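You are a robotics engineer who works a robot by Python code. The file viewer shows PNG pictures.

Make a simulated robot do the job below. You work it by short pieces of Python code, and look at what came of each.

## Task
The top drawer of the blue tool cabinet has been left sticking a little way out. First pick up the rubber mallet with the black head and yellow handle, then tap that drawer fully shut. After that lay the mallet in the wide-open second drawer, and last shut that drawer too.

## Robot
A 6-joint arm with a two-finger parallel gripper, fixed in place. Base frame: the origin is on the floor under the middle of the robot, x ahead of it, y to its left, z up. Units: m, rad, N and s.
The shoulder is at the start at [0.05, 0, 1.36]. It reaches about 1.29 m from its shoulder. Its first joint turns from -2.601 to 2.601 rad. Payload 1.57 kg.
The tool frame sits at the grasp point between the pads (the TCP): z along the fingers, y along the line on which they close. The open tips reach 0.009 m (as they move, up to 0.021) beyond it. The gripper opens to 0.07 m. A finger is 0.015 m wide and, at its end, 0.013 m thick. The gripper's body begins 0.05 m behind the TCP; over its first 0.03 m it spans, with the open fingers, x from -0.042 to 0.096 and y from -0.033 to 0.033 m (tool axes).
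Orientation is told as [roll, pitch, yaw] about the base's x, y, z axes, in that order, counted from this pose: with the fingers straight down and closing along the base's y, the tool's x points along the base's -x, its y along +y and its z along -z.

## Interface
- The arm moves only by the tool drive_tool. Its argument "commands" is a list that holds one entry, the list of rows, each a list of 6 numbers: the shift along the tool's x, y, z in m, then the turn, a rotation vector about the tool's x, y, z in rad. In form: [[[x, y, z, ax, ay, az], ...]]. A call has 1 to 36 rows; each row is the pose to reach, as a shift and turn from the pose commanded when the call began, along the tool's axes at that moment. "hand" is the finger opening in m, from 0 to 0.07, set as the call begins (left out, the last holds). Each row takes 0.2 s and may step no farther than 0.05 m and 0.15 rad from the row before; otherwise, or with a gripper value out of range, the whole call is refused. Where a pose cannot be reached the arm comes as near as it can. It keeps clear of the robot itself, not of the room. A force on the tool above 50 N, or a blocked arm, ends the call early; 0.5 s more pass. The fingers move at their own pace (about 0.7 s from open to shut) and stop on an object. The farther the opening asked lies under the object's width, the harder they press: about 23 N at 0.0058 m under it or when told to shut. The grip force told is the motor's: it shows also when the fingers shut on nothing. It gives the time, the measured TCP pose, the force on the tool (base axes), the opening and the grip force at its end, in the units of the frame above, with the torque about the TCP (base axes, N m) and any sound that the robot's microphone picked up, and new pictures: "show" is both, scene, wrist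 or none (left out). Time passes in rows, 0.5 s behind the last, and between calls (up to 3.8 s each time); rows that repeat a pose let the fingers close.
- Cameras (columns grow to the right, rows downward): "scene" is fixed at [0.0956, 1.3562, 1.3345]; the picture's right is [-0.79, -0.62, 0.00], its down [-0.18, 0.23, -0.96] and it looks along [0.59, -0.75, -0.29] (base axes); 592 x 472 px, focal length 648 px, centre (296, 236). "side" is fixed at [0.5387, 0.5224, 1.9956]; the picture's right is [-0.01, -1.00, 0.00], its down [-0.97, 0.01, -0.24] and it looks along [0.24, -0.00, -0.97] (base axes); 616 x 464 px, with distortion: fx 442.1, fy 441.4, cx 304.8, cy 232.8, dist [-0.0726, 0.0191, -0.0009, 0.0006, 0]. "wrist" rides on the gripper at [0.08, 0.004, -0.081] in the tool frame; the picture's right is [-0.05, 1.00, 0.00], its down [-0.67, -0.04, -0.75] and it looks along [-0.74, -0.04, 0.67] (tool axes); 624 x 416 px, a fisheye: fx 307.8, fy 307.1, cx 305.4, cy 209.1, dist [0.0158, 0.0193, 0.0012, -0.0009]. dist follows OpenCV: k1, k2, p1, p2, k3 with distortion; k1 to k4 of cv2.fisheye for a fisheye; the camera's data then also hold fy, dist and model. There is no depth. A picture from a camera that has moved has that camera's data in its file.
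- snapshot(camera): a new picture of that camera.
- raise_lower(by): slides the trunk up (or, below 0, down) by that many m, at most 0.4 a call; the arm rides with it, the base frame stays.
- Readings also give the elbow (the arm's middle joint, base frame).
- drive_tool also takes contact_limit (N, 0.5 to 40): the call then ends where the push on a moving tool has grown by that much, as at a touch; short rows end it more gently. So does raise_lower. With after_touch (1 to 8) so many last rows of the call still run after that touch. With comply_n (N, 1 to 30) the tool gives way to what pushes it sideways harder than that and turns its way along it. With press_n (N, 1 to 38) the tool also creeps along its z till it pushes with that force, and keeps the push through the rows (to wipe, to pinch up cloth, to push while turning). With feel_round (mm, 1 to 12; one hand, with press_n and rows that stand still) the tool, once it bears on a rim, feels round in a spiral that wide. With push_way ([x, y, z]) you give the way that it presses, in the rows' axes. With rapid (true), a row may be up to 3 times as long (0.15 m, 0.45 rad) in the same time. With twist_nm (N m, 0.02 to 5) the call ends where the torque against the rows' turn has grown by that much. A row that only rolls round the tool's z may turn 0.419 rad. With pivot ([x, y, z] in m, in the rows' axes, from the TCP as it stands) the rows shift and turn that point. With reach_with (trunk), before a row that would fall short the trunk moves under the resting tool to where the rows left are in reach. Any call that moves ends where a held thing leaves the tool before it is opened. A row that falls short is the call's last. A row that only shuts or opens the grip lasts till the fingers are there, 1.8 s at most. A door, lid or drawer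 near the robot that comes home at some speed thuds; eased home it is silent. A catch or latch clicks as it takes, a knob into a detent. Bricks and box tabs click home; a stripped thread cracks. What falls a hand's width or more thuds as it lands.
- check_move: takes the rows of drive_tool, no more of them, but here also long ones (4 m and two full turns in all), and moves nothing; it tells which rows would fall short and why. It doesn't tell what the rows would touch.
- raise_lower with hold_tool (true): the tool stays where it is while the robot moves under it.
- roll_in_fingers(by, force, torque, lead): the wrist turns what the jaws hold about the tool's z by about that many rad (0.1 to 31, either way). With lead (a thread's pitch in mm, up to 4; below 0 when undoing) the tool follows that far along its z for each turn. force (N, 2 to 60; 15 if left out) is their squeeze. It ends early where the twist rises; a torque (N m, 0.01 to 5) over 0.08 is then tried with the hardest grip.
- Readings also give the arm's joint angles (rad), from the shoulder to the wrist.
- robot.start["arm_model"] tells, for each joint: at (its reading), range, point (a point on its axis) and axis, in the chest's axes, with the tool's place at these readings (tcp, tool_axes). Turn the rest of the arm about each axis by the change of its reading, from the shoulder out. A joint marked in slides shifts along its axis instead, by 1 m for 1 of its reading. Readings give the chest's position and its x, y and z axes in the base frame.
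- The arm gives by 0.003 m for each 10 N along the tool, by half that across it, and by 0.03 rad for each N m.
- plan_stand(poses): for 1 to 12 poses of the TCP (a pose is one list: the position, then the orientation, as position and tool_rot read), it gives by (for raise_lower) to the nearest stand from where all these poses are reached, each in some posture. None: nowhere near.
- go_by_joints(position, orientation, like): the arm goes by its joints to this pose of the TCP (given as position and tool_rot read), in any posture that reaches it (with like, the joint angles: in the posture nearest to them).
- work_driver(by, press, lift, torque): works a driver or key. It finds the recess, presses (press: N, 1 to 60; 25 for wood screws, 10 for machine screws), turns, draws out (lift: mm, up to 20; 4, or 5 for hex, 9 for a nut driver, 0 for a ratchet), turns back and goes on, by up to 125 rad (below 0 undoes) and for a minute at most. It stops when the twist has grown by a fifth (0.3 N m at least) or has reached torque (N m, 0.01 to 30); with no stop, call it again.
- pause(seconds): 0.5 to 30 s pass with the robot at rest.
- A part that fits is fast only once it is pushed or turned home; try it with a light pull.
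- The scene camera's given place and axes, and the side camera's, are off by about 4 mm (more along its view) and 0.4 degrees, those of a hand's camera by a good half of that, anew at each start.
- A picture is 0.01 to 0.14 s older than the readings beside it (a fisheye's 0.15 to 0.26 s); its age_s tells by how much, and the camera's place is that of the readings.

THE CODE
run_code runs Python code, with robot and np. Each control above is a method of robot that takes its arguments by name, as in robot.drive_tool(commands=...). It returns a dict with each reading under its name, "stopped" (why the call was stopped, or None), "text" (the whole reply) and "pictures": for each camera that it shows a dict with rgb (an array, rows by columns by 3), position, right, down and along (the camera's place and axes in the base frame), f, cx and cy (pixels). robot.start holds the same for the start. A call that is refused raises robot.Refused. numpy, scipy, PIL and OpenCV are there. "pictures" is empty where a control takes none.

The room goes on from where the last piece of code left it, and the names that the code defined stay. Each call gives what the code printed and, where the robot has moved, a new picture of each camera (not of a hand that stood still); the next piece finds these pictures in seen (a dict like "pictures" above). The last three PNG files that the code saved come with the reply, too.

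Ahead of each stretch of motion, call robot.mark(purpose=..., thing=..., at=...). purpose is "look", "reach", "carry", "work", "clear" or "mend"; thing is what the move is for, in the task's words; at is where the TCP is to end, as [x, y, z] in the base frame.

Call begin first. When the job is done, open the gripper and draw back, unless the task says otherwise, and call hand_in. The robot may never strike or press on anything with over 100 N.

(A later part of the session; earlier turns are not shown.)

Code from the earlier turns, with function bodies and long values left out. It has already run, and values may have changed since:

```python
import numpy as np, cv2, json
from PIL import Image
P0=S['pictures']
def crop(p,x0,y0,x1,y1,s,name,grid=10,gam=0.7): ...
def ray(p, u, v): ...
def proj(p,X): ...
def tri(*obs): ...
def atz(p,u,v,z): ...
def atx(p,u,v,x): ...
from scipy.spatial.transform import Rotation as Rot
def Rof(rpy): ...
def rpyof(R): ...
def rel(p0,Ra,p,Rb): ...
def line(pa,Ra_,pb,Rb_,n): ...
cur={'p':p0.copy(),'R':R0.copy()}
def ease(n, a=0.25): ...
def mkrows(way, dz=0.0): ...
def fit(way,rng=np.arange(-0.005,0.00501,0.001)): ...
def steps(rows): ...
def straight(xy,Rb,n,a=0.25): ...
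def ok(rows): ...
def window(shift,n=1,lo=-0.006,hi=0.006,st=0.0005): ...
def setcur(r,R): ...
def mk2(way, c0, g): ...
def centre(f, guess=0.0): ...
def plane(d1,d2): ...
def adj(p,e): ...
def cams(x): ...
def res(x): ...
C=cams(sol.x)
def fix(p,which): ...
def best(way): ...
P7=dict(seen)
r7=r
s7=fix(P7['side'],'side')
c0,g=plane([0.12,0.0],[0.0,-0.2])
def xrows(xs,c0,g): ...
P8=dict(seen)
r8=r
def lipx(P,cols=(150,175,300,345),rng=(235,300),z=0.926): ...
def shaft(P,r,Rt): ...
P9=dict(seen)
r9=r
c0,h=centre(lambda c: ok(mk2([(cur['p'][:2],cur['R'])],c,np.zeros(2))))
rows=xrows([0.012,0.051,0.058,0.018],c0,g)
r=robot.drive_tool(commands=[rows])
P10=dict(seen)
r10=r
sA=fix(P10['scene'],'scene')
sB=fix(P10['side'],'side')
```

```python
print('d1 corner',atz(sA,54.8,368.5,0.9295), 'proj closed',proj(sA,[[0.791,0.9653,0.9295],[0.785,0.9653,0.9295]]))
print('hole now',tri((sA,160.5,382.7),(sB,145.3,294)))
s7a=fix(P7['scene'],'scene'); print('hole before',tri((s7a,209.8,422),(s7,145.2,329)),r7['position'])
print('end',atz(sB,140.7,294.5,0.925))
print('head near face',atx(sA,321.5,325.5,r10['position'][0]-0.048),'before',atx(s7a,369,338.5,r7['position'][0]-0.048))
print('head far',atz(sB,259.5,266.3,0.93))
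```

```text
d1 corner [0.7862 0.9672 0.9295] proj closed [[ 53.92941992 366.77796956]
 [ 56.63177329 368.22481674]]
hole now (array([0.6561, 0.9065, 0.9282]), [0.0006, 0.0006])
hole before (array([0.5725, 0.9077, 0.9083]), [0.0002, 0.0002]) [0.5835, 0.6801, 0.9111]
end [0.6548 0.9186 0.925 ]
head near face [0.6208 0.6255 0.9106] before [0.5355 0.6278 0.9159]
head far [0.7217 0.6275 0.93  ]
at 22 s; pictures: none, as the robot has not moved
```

```python
print('handle corner shift',atz(C['sc'],127.5,392,0.9258),atz(sA,87.5,370.8,0.9258))
setcur(r10,Rof([0,0,1.62]))
RL=Rot.from_rotvec([-0.078,0,0]).as_matrix()@Rof([0,0,1.60])
way=straight([0.658,0.62],RL,4,0.4)
rows=best(way); print(steps(rows))
robot.mark(purpose='carry',thing='rubber mallet',at=[0.658,0.62,0.788])
r=robot.drive_tool(commands=[rows]); print(r['text'])
if r['stopped'] is None and np.hypot(r['position'][0]-0.658,r['position'][1]-0.62)<0.006:
    r=robot.raise_lower(by=round(0.798-r['position'][2],4)); print(r['text'])
```

```text
handle corner shift [0.6743 0.9424 0.9258] [0.755  0.9415 0.9258]
c0 -0.0002 0.003 good [-0.002  -0.0015 -0.001  -0.0005  0.      0.0005  0.001   0.0015  0.002
  0.0025]
(np.float64(0.02280202676692256), 0.02977637536195224)
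clock: 23.7
position: [0.6576, 0.6191, 0.9141]
tool_rot: [0.004, 0.081, 1.607]
wrist_force: [-0.5, 0.3, -4.2]
ft_torque: [0.06, 0.0, -0.01]
width: 0.0225
grasp_force: 22.8
joint angles: [-0.806, 0.0, 0.199, 0.199, -0.056, -1.63, -0.801]
elbow: [0.587, 0.5616, 1.1]
joints allow a turn about the tool's z of: [3.665, -2.094]
trunk travel left (down, up): [-0.593, 0.377]
chest position: [0.0007, -0.0003, 1.0994]
chest axes: [[1.0, 0.0, -0.0002], [0.0, 1.0, -0.0002], [0.0002, 0.0002, 1.0]]
clock: 25.6
position: [0.6566, 0.6191, 0.7986]
tool_rot: [0.004, 0.081, 1.607]
wrist_force: [0.6, -0.5, -4.8]
ft_torque: [0.05, 0.02, -0.03]
width: 0.0225
grasp_force: 22.7
joint angles: [-0.806, 0.0, 0.199, 0.199, -0.056, -1.628, -0.801]
elbow: [0.5878, 0.5614, 0.9808]
trunk travel left (down, up): [-0.477, 0.493]
chest position: [-0.0004, 0.0007, 0.9841]
chest axes: [[1.0, 0.0, -0.0003], [0.0, 1.0, -0.0004], [0.0003, 0.0004, 1.0]]
at 26 s; pictures: scene, wrist, side
```

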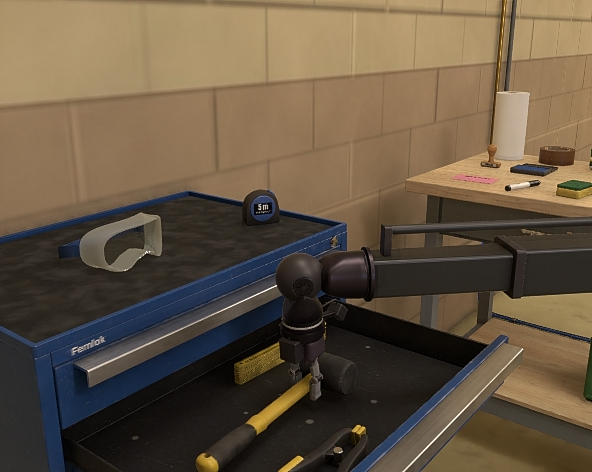

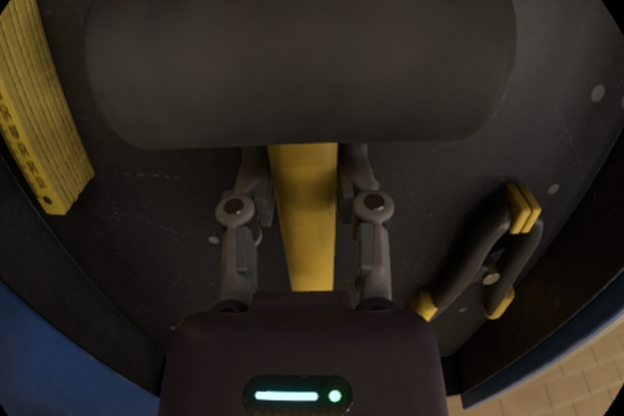

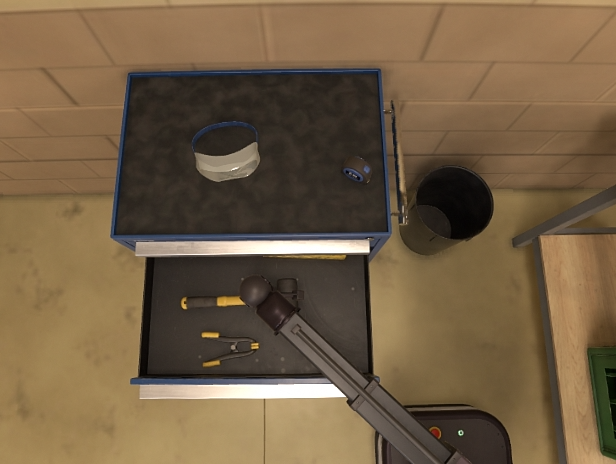

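```python
robot.mark(purpose='carry',thing='rubber mallet',at=[0.657,0.619,0.786])
r=robot.raise_lower(by=-0.016,contact_limit=4); print(r['text'])
```

```text
clock: 27.1
position: [0.6574, 0.6208, 0.7883]
tool_rot: [0.004, 0.081, 1.607]
wrist_force: [0.5, -1.0, -5.1]
ft_torque: [0.05, 0.0, -0.01]
width: 0.0225
grasp_force: 22.8
joint angles: [-0.808, 0.0, 0.199, 0.199, -0.056, -1.628, -0.801]
elbow: [0.5887, 0.5633, 0.9768]
trunk travel left (down, up): [-0.468, 0.502]
chest position: [0.0001, -0.0011, 0.9737]
chest axes: [[1.0, 0.0, 0.0001], [0.0, 1.0, -0.0001], [-0.0001, 0.0001, 1.0]]
stopped: the force on the tool changed by as much as was asked; the commanded pose is now the measured one
at 27 s; pictures: scene, wrist, side
```

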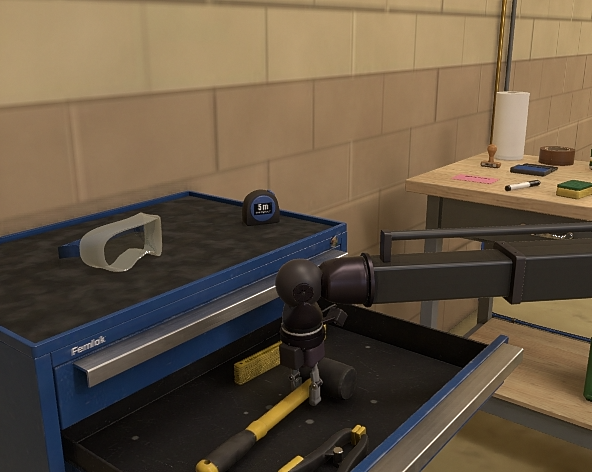

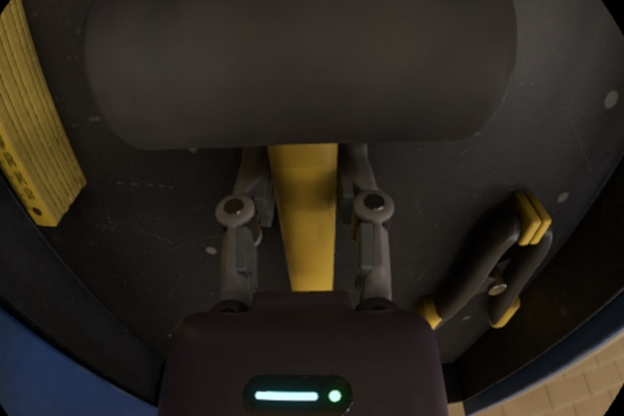

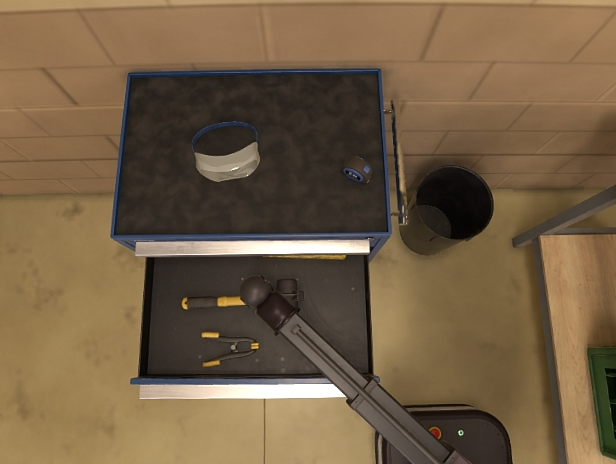

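```python
print('bench corner',tri((C['sc'],406,180),(C['w0'],61,302)))
robot.mark(purpose='clear',thing='rubber mallet',at=[0.657,0.62,0.878])
r=robot.drive_tool(commands=[[[0,0,0,0,0,0]]],hand=0.05); print(r['text'])
if r['width']>0.04:
    r=robot.raise_lower(by=0.09); print(r['text'])
```

```text
bench corner (array([ 1.0454, -0.4031,  0.8973]), [0.0028, 0.0028])
clock: 28.2
position: [0.6566, 0.6202, 0.7878]
tool_rot: [0.004, 0.081, 1.607]
wrist_force: [0.4, 0.0, 0.2]
mean force: [-0.09, 0.11, -0.58]
ft_torque: [0.0, -0.01, 0.01]
width: 0.0499
grasp_force: 0.1
joint angles: [-0.808, 0.0, 0.199, 0.199, -0.056, -1.628, -0.801]
elbow: [0.5883, 0.5642, 0.9729]
joints allow a turn about the tool's z of: [3.665, -2.094]
trunk travel left (down, up): [-0.468, 0.502]
chest position: [0.0001, 0.0007, 0.9724]
chest axes: [[1.0, 0.0, 0.0001], [0.0, 1.0, -0.0001], [-0.0001, 0.0001, 1.0]]
clock: 29.8
position: [0.6573, 0.6184, 0.8773]
tool_rot: [0.004, 0.081, 1.607]
wrist_force: [-0.5, 1.1, 0.6]
ft_torque: [-0.02, -0.01, 0.0]
width: 0.0499
grasp_force: 0.2
joint angles: [-0.806, 0.0, 0.199, 0.199, -0.056, -1.628, -0.801]
elbow: [0.5861, 0.561, 1.0636]
trunk travel left (down, up): [-0.558, 0.412]
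chest position: [-0.0003, -0.0003, 1.0636]
chest axes: [[1.0, 0.0, 0.0], [0.0, 1.0, -0.0002], [0.0, 0.0002, 1.0]]
at 30 s; pictures: scene, wrist, side
```

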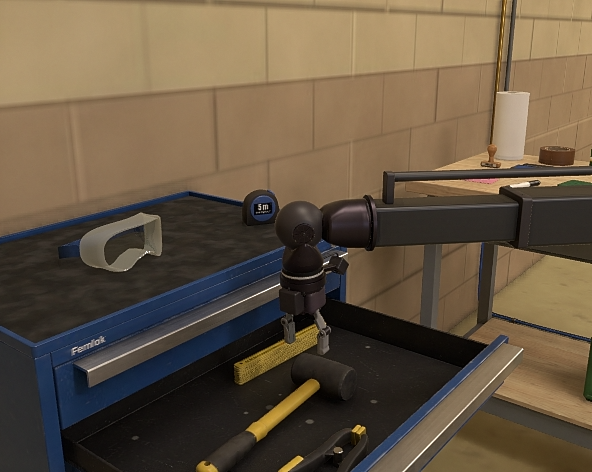

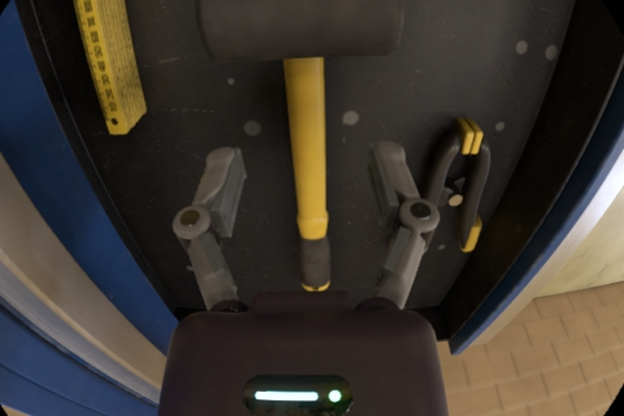

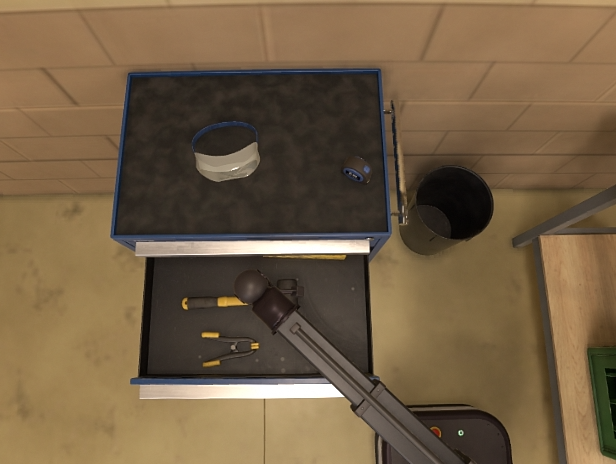

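```python
P11=dict(seen); r11=r
setcur(r11,Rof(r11['tool_rot']))
th=np.radians(55)
RP=Rot.from_rotvec([0,-th,0]).as_matrix()@Rof([0,0,np.pi/2])
print(RP.round(3))
way=straight([0.358,0.64],RP,11,0.25)
rows=best(way); print(steps(rows) if rows else None)
```

```text
[[-0.    -0.574  0.819]
 [-1.     0.     0.   ]
 [-0.    -0.819 -0.574]]
c0 -0.0001 0.0031 good [-0.002  -0.0015 -0.001  -0.0005  0.      0.0005  0.001   0.0015  0.002
  0.0025  0.003   0.0035]
(np.float64(0.039053422018731146), 0.1171180378320974)
at 30 s; pictures: scene, wrist, side
```

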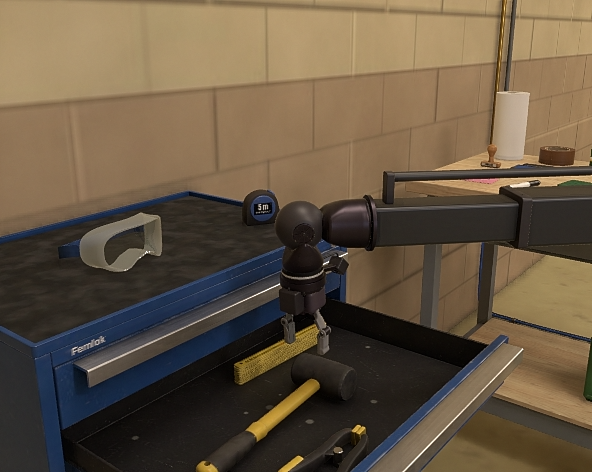

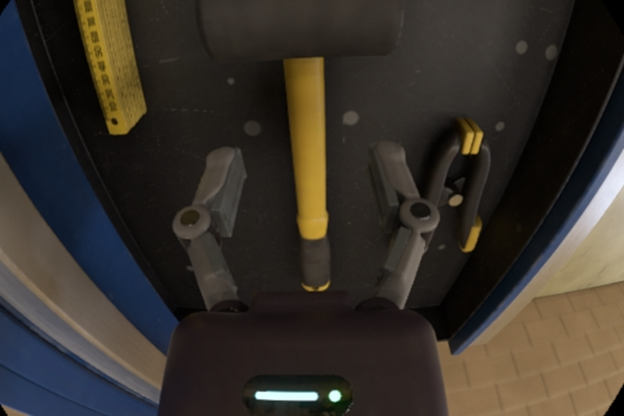

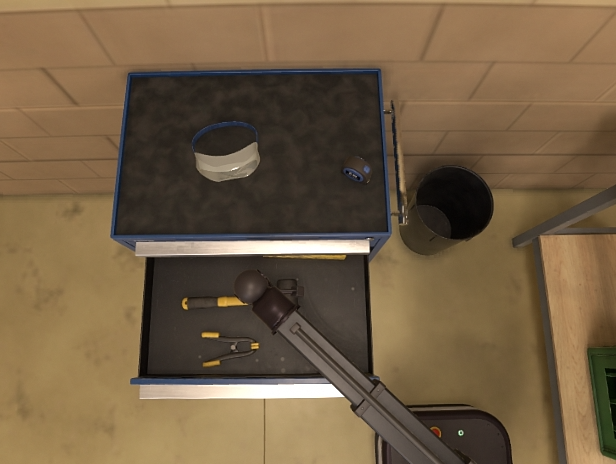

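```python
robot.mark(purpose='reach',thing='second drawer',at=[0.358,0.64,0.825])
r=robot.drive_tool(commands=[rows],hand=0.0); print(r['text'])
if r['stopped'] is None and np.hypot(r['position'][0]-0.358,r['position'][1]-0.64)<0.006:
    r=robot.raise_lower(by=round(0.825-r['position'][2],4)); print(r['text'])
```

```text
clock: 32.4
position: [0.357, 0.6409, 0.9571]
tool_rot: [-0.962, -0.003, 1.572]
wrist_force: [-0.5, -0.7, 0.2]
ft_torque: [0.0, -0.01, -0.01]
width: 0.0002
grasp_force: 19.2
joint angles: [-1.335, 0.0, 0.089, 0.089, -0.948, -1.375, -0.136]
elbow: [0.1802, 0.5431, 1.0614]
joints allow a turn about the tool's z of: [3.142, -2.793]
trunk travel left (down, up): [-0.558, 0.412]
chest position: [-0.0005, -0.0004, 1.064]
chest axes: [[1.0, 0.0, 0.0002], [0.0, 1.0, -0.0001], [-0.0002, 0.0001, 1.0]]
clock: 34.4
position: [0.3562, 0.6401, 0.8251]
tool_rot: [-0.962, -0.003, 1.572]
wrist_force: [-0.4, -0.5, 0.3]
ft_torque: [-0.02, -0.03, -0.02]
width: 0.0002
grasp_force: 18.8
joint angles: [-1.335, 0.0, 0.089, 0.089, -0.949, -1.375, -0.136]
elbow: [0.1776, 0.5433, 0.9332]
trunk travel left (down, up): [-0.426, 0.544]
chest position: [0.0005, -0.0002, 0.9308]
chest axes: [[1.0, 0.0, 0.0002], [0.0, 1.0, -0.0001], [-0.0002, 0.0001, 1.0]]
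at 34 s; pictures: scene, wrist, side
```

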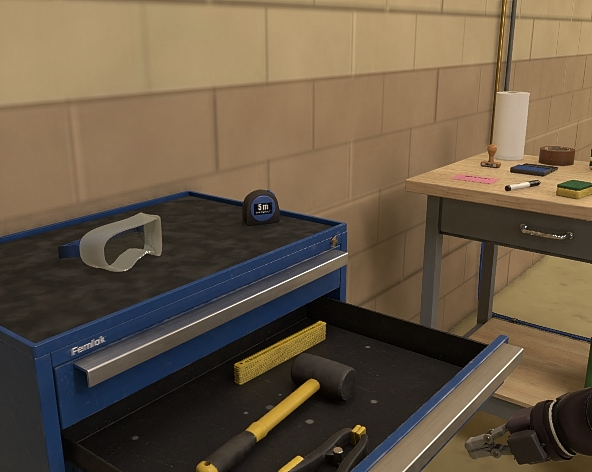

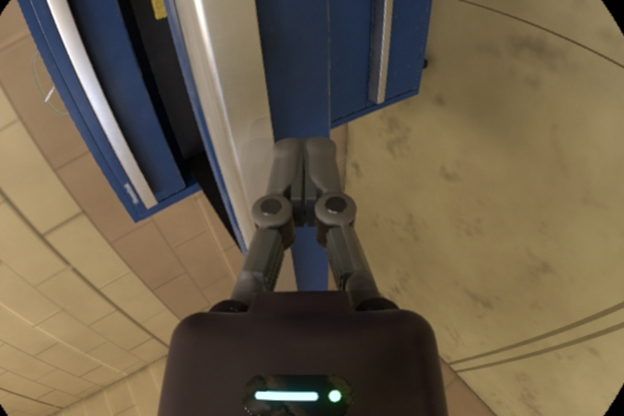

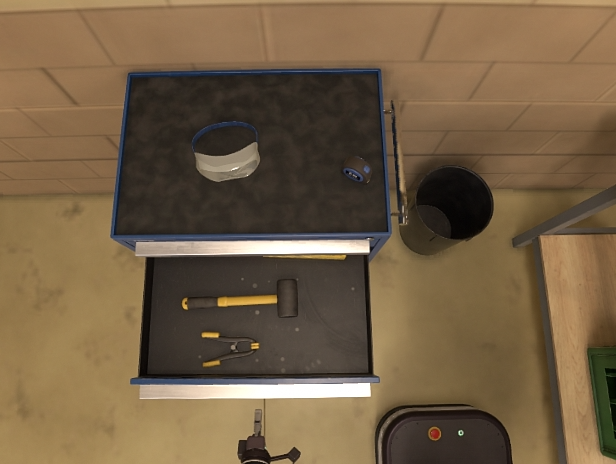

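```python
P12=dict(seen); r12=r
w=fix(P12['wrist'],'wrist')
crop(P12['wrist'],150,0,370,240,4,'a.png')
for u,v in ((199,10),(212,70),(225,120)): print('top edge',atx(w,u,v,0.403))
for u,v in ((256,10),(266,75),(273,130)): print('bottom edge',atx(w,u,v,0.403))
Rm=Rof(r12['tool_rot']);pp=np.array(r12['position'])
for u,v in ((275,146),(280,140),(290,138),(303,139),(335,143)):
    o,d=ray(w,u,v); o=Rm.T@(o-pp); d=Rm.T@d; q=o+d*(0.0075-o[0])/d[0]; print('tip',q.round(4),(pp+Rm@q).round(4))
print('tip side',atz(fix(P12['side'],'side'),258.5,409.3,0.82),lipx(P12,cols=(170,230,290,340),rng=(375,408),z=0.833))
setcur(r12,RP)
```

```text
top edge [0.403  0.5805 0.8343]
top edge [0.403  0.6054 0.8344]
top edge [0.403  0.6297 0.8339]
bottom edge [0.403  0.5861 0.8118]
bottom edge [0.403  0.6156 0.8111]
bottom edge [0.403  0.6453 0.8114]
tip [ 0.0075 -0.0107  0.0156] [0.3751 0.6326 0.8249]
tip [ 0.0075 -0.009   0.0195] [0.3773 0.6326 0.8213]
tip [ 0.0075 -0.005   0.0206] [0.376  0.6326 0.8174]
tip [0.0075 0.0002 0.0195] [0.3721 0.6327 0.8137]
tip [0.0075 0.0127 0.0161] [0.3622 0.6327 0.8055]
tip side [0.3737 0.6372 0.82  ] [0.4019 0.4035 0.4032 0.4041]
at 34 s; pictures: a.png
```

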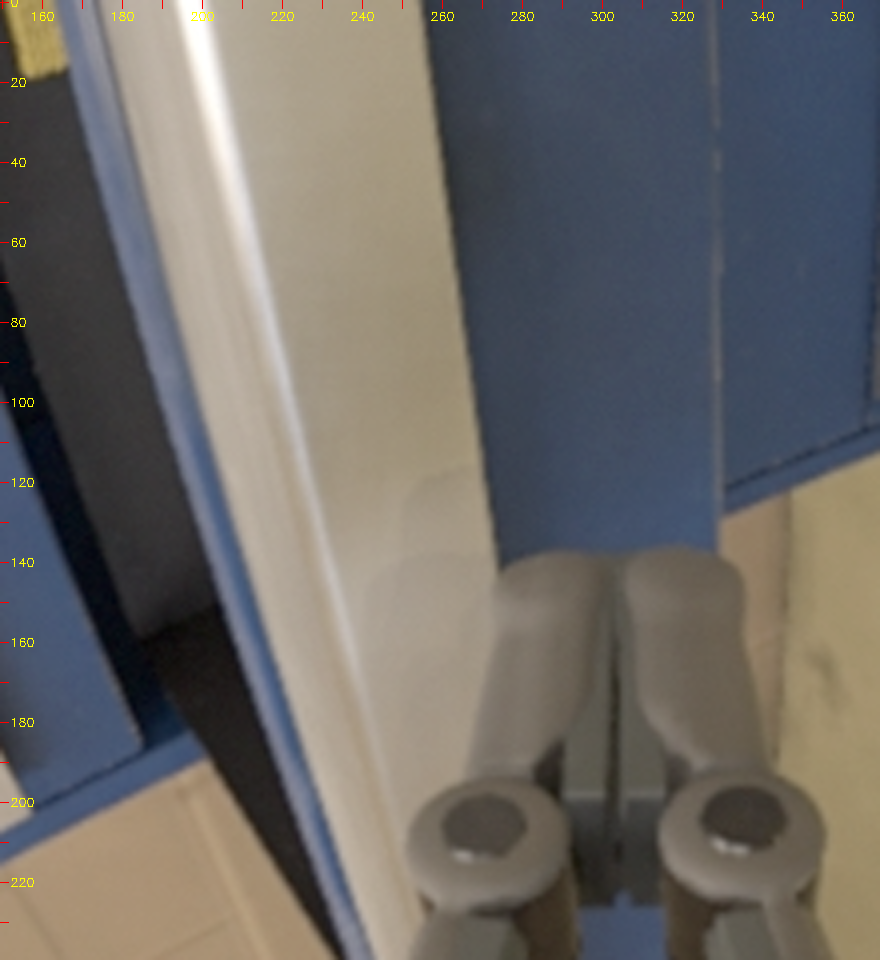

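```python
stp=[.008,.010,.010,.012,.016,.020,.024]+[.027]*7+[.024,.020,.015,.009,.005]
xs=np.cumsum(stp); print(xs[-1],len(xs))
way=[(cur['p'][:2]+[x,0],RP) for x in xs]
rows=best(way)
robot.mark(purpose='work',thing='second drawer',at=[0.734,0.64,0.825])
r=robot.drive_tool(commands=[rows]); print(r['text'])
```

```text
0.3620000000000001 19
c0 -0.0001 0.0033 good [-0.0045 -0.004  -0.0035 -0.003  -0.0025 -0.002  -0.0015 -0.001  -0.0005
  0.      0.0005  0.001 ]
clock: 38.5
position: [0.717, 0.6398, 0.823]
tool_rot: [-0.963, -0.003, 1.572]
wrist_force: [-3.9, 0.2, -1.2]
ft_torque: [0.03, 0.08, -0.04]
width: 0.0002
grasp_force: 18.8
joint angles: [-0.894, 0.0, 0.171, 0.171, -0.84, -1.028, -0.429]
elbow: [0.5022, 0.5606, 0.9311]
joints allow a turn about the tool's z of: [3.316, -2.443]
trunk travel left (down, up): [-0.426, 0.544]
chest position: [-0.0003, 0.0004, 0.9298]
chest axes: [[1.0, 0.0, 0.0001], [0.0, 1.0, -0.0001], [-0.0001, 0.0001, 1.0]]
at 38 s; pictures: scene, wrist, side
```

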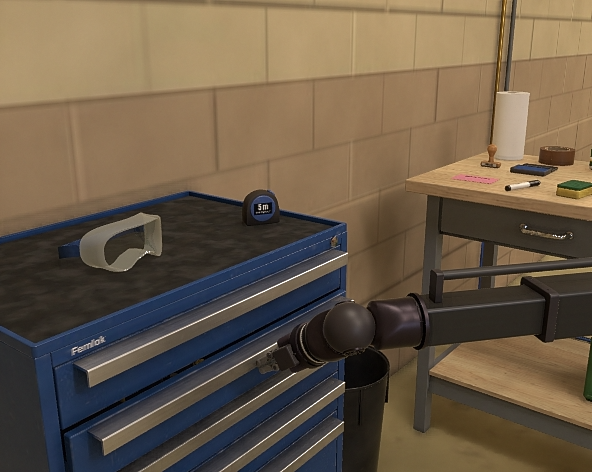

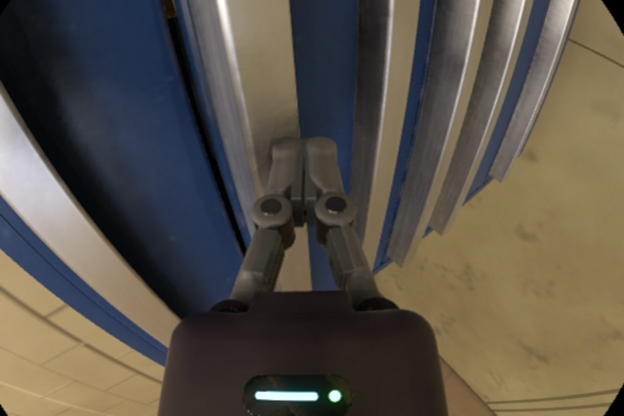

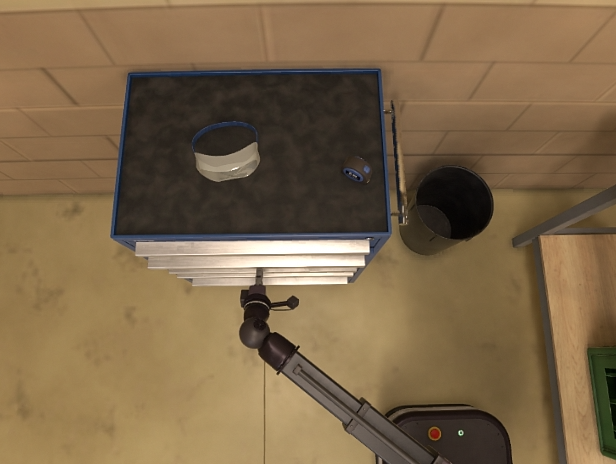

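```python
r13=r; setcur(r13,RP)
c0,h=centre(lambda c: ok(mk2([(cur['p'][:2],cur['R'])],c,np.zeros(2))))
rows=xrows([0.005,0.010,0.014,0.017,0.0195,0.0215],c0,np.array([-0.004,0])); print(c0,ok(rows))
robot.mark(purpose='work',thing='second drawer',at=[0.735,0.64,0.823])
r=robot.drive_tool(commands=[rows],contact_limit=20); print(r['text'])
```

```text
0.0008749999999999999 True
clock: 39.9
position: [0.7328, 0.6417, 0.8243]
tool_rot: [-0.956, -0.001, 1.573]
wrist_force: [-19.4, -0.6, -1.5]
ft_torque: [-0.02, 0.09, -0.04]
width: 0.0002
grasp_force: 17.9
joint angles: [-0.878, 0.0, 0.176, 0.176, -0.826, -1.019, -0.447]
elbow: [0.5185, 0.5633, 0.9302]
joints allow a turn about the tool's z of: [3.316, -2.443]
trunk travel left (down, up): [-0.426, 0.544]
chest position: [-0.0014, -0.0007, 0.9314]
chest axes: [[1.0, 0.0, 0.0013], [0.0, 1.0, -0.0001], [-0.0013, 0.0001, 1.0]]
heard: click
at 40 s; pictures: scene, wrist, side
```

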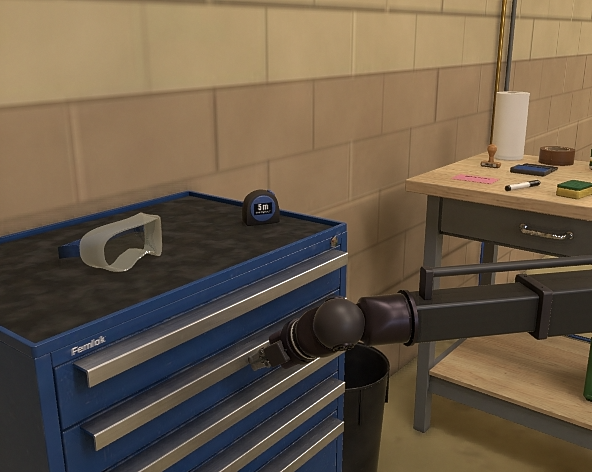

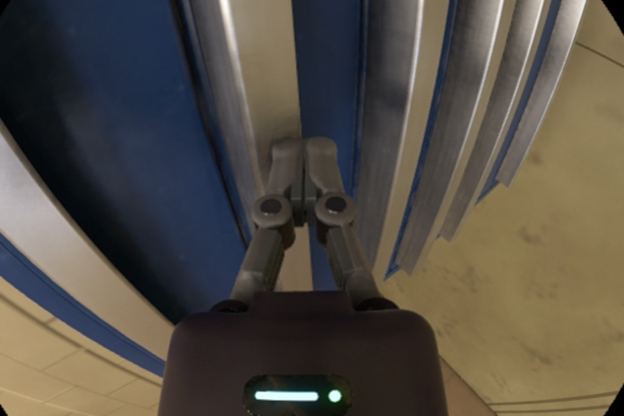

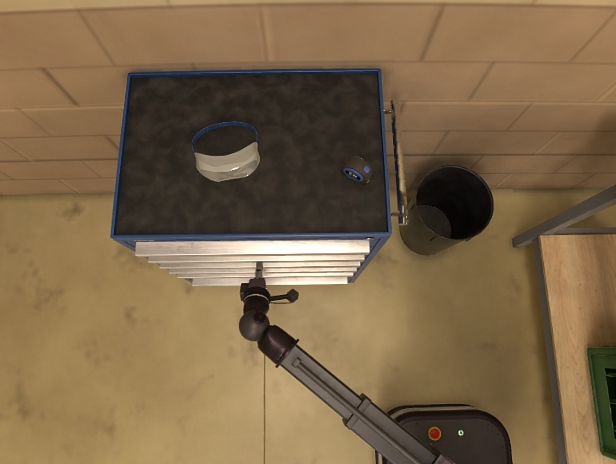

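```python
r14=r; setcur(r14,RP)
way=[(cur['p'][:2]+[x,0],RP) for x in (-0.02,-0.05)]
rows=best(way)
robot.mark(purpose='clear',thing='second drawer',at=[0.56,0.64,0.824])
r=robot.drive_tool(commands=[rows]); print(r['text'])
setcur(r,RP)
way=straight([0.56,0.64],RP,5,0.3)
rows=best(way)
r=robot.drive_tool(commands=[rows],hand=0.07); print(r['text'])
```

```text
c0 0.0001 0.0033 good [-0.003  -0.0025 -0.002  -0.0015 -0.001  -0.0005  0.      0.0005  0.001
  0.0015  0.002   0.0025  0.003 ]
clock: 40.9
position: [0.6905, 0.6391, 0.8239]
tool_rot: [-0.963, -0.001, 1.572]
wrist_force: [0.1, -0.2, 0.1]
ft_torque: [-0.02, -0.01, -0.02]
width: 0.0002
grasp_force: 18.7
joint angles: [-0.92, 0.0, 0.162, 0.162, -0.848, -1.049, -0.41]
elbow: [0.4756, 0.5597, 0.932]
joints allow a turn about the tool's z of: [3.316, -2.443]
trunk travel left (down, up): [-0.426, 0.544]
chest position: [0.0002, -0.0007, 0.9317]
chest axes: [[1.0, 0.0, 0.0001], [0.0, 1.0, -0.0001], [-0.0001, 0.0001, 1.0]]
c0 0.0008 0.0033 good [-0.0025 -0.002  -0.0015 -0.001  -0.0005  0.      0.0005  0.001   0.0015
  0.002   0.0025  0.003   0.0035]
clock: 42.3
position: [0.5599, 0.6393, 0.825]
tool_rot: [-0.963, -0.001, 1.573]
wrist_force: [0.0, 0.4, 0.4]
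ft_torque: [-0.02, -0.01, 0.02]
width: 0.0701
grasp_force: 0.1
joint angles: [-1.061, 0.0, 0.126, 0.126, -0.897, -1.155, -0.309]
elbow: [0.3589, 0.5529, 0.9269]
joints allow a turn about the tool's z of: [3.316, -2.618]
trunk travel left (down, up): [-0.426, 0.544]
chest position: [0.0002, -0.0007, 0.9317]
chest axes: [[1.0, 0.0, 0.0001], [0.0, 1.0, -0.0001], [-0.0001, 0.0001, 1.0]]
at 42 s; pictures: scene, wrist, side
```

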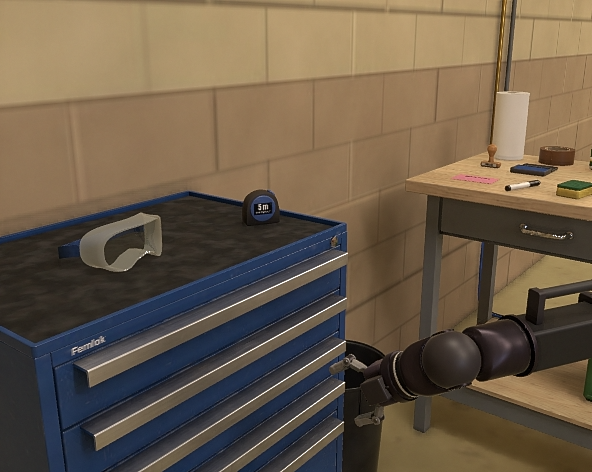

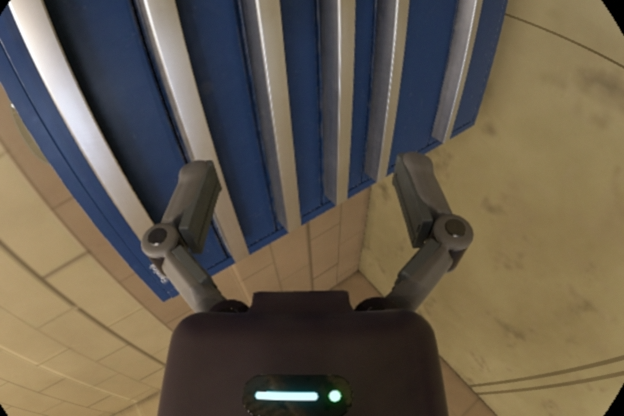

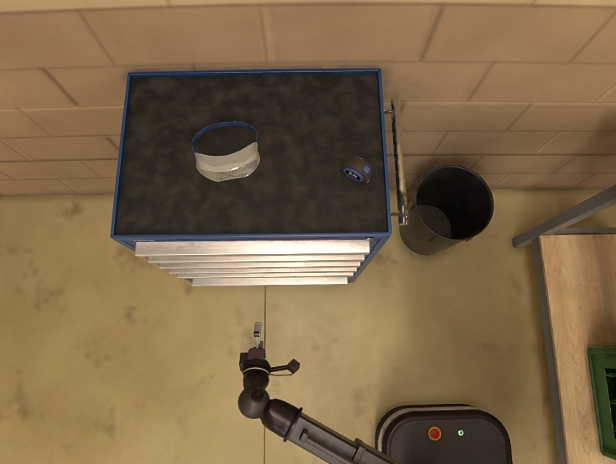

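```python
PF=dict(seen)
crop(PF['scene'],20,330,160,472,7,'a.png')
crop(PF['scene'],270,215,370,420,5,'b.png')
a=np.hstack([P0['side']['rgb'][55:300,100:420],PF['side']['rgb'][55:300,100:420]])
Image.fromarray(a).resize((1280,490),Image.LANCZOS).save('c.png')
for u,v in ((87.5,370.8),(94.3,434)):
    o,d=ray(sA,u,v); print((o+d*(0.9415-o[1])/d[1]).round(4))
```

```text
[0.755  0.9415 0.9258]
[0.7548 0.9415 0.8338]
at 42 s; pictures: a.png, b.png, c.png
```

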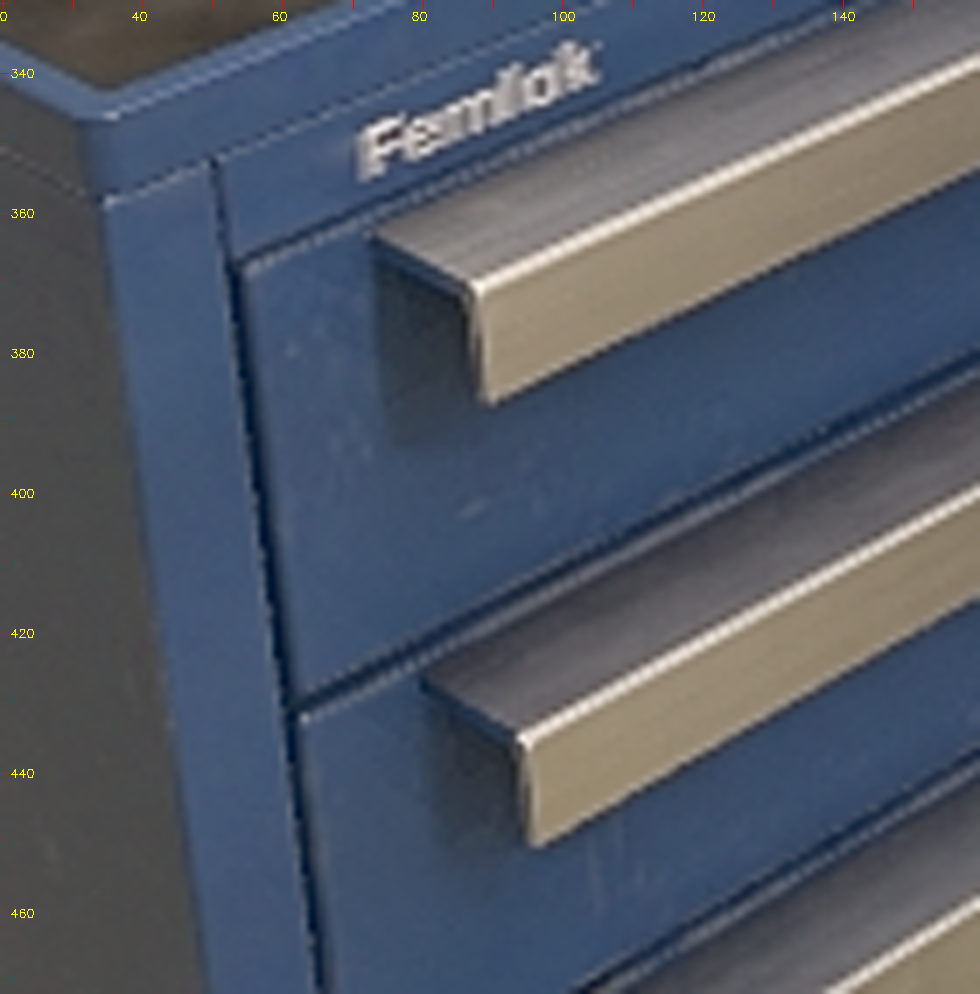

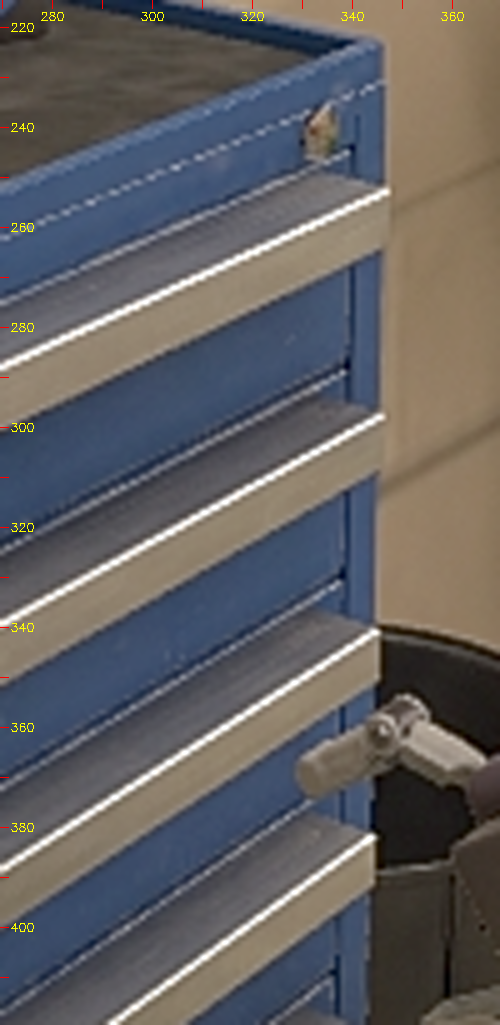

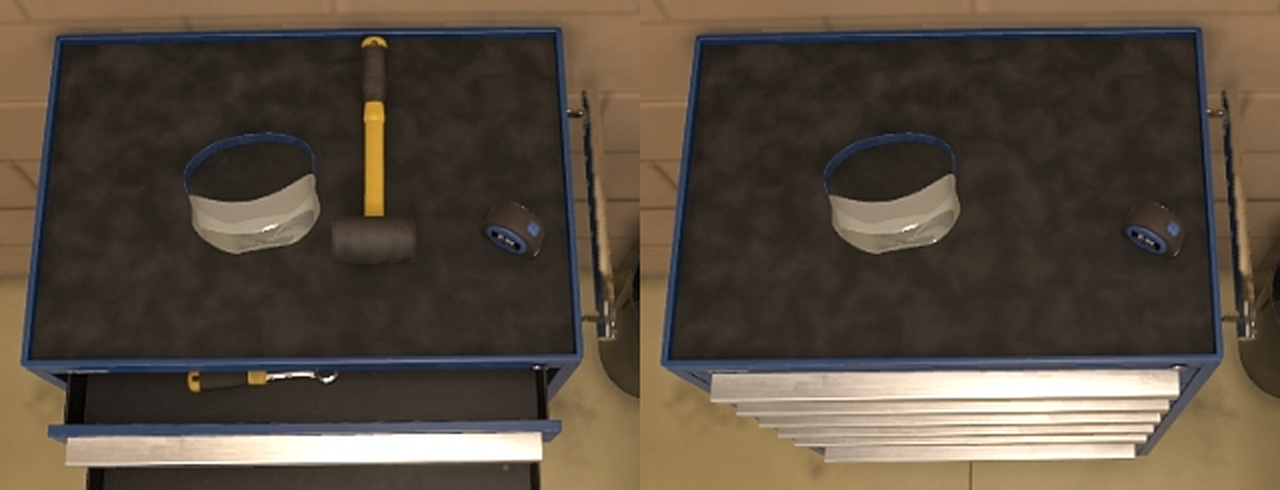

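Request:
hand_in()

```text
Handed in.
```

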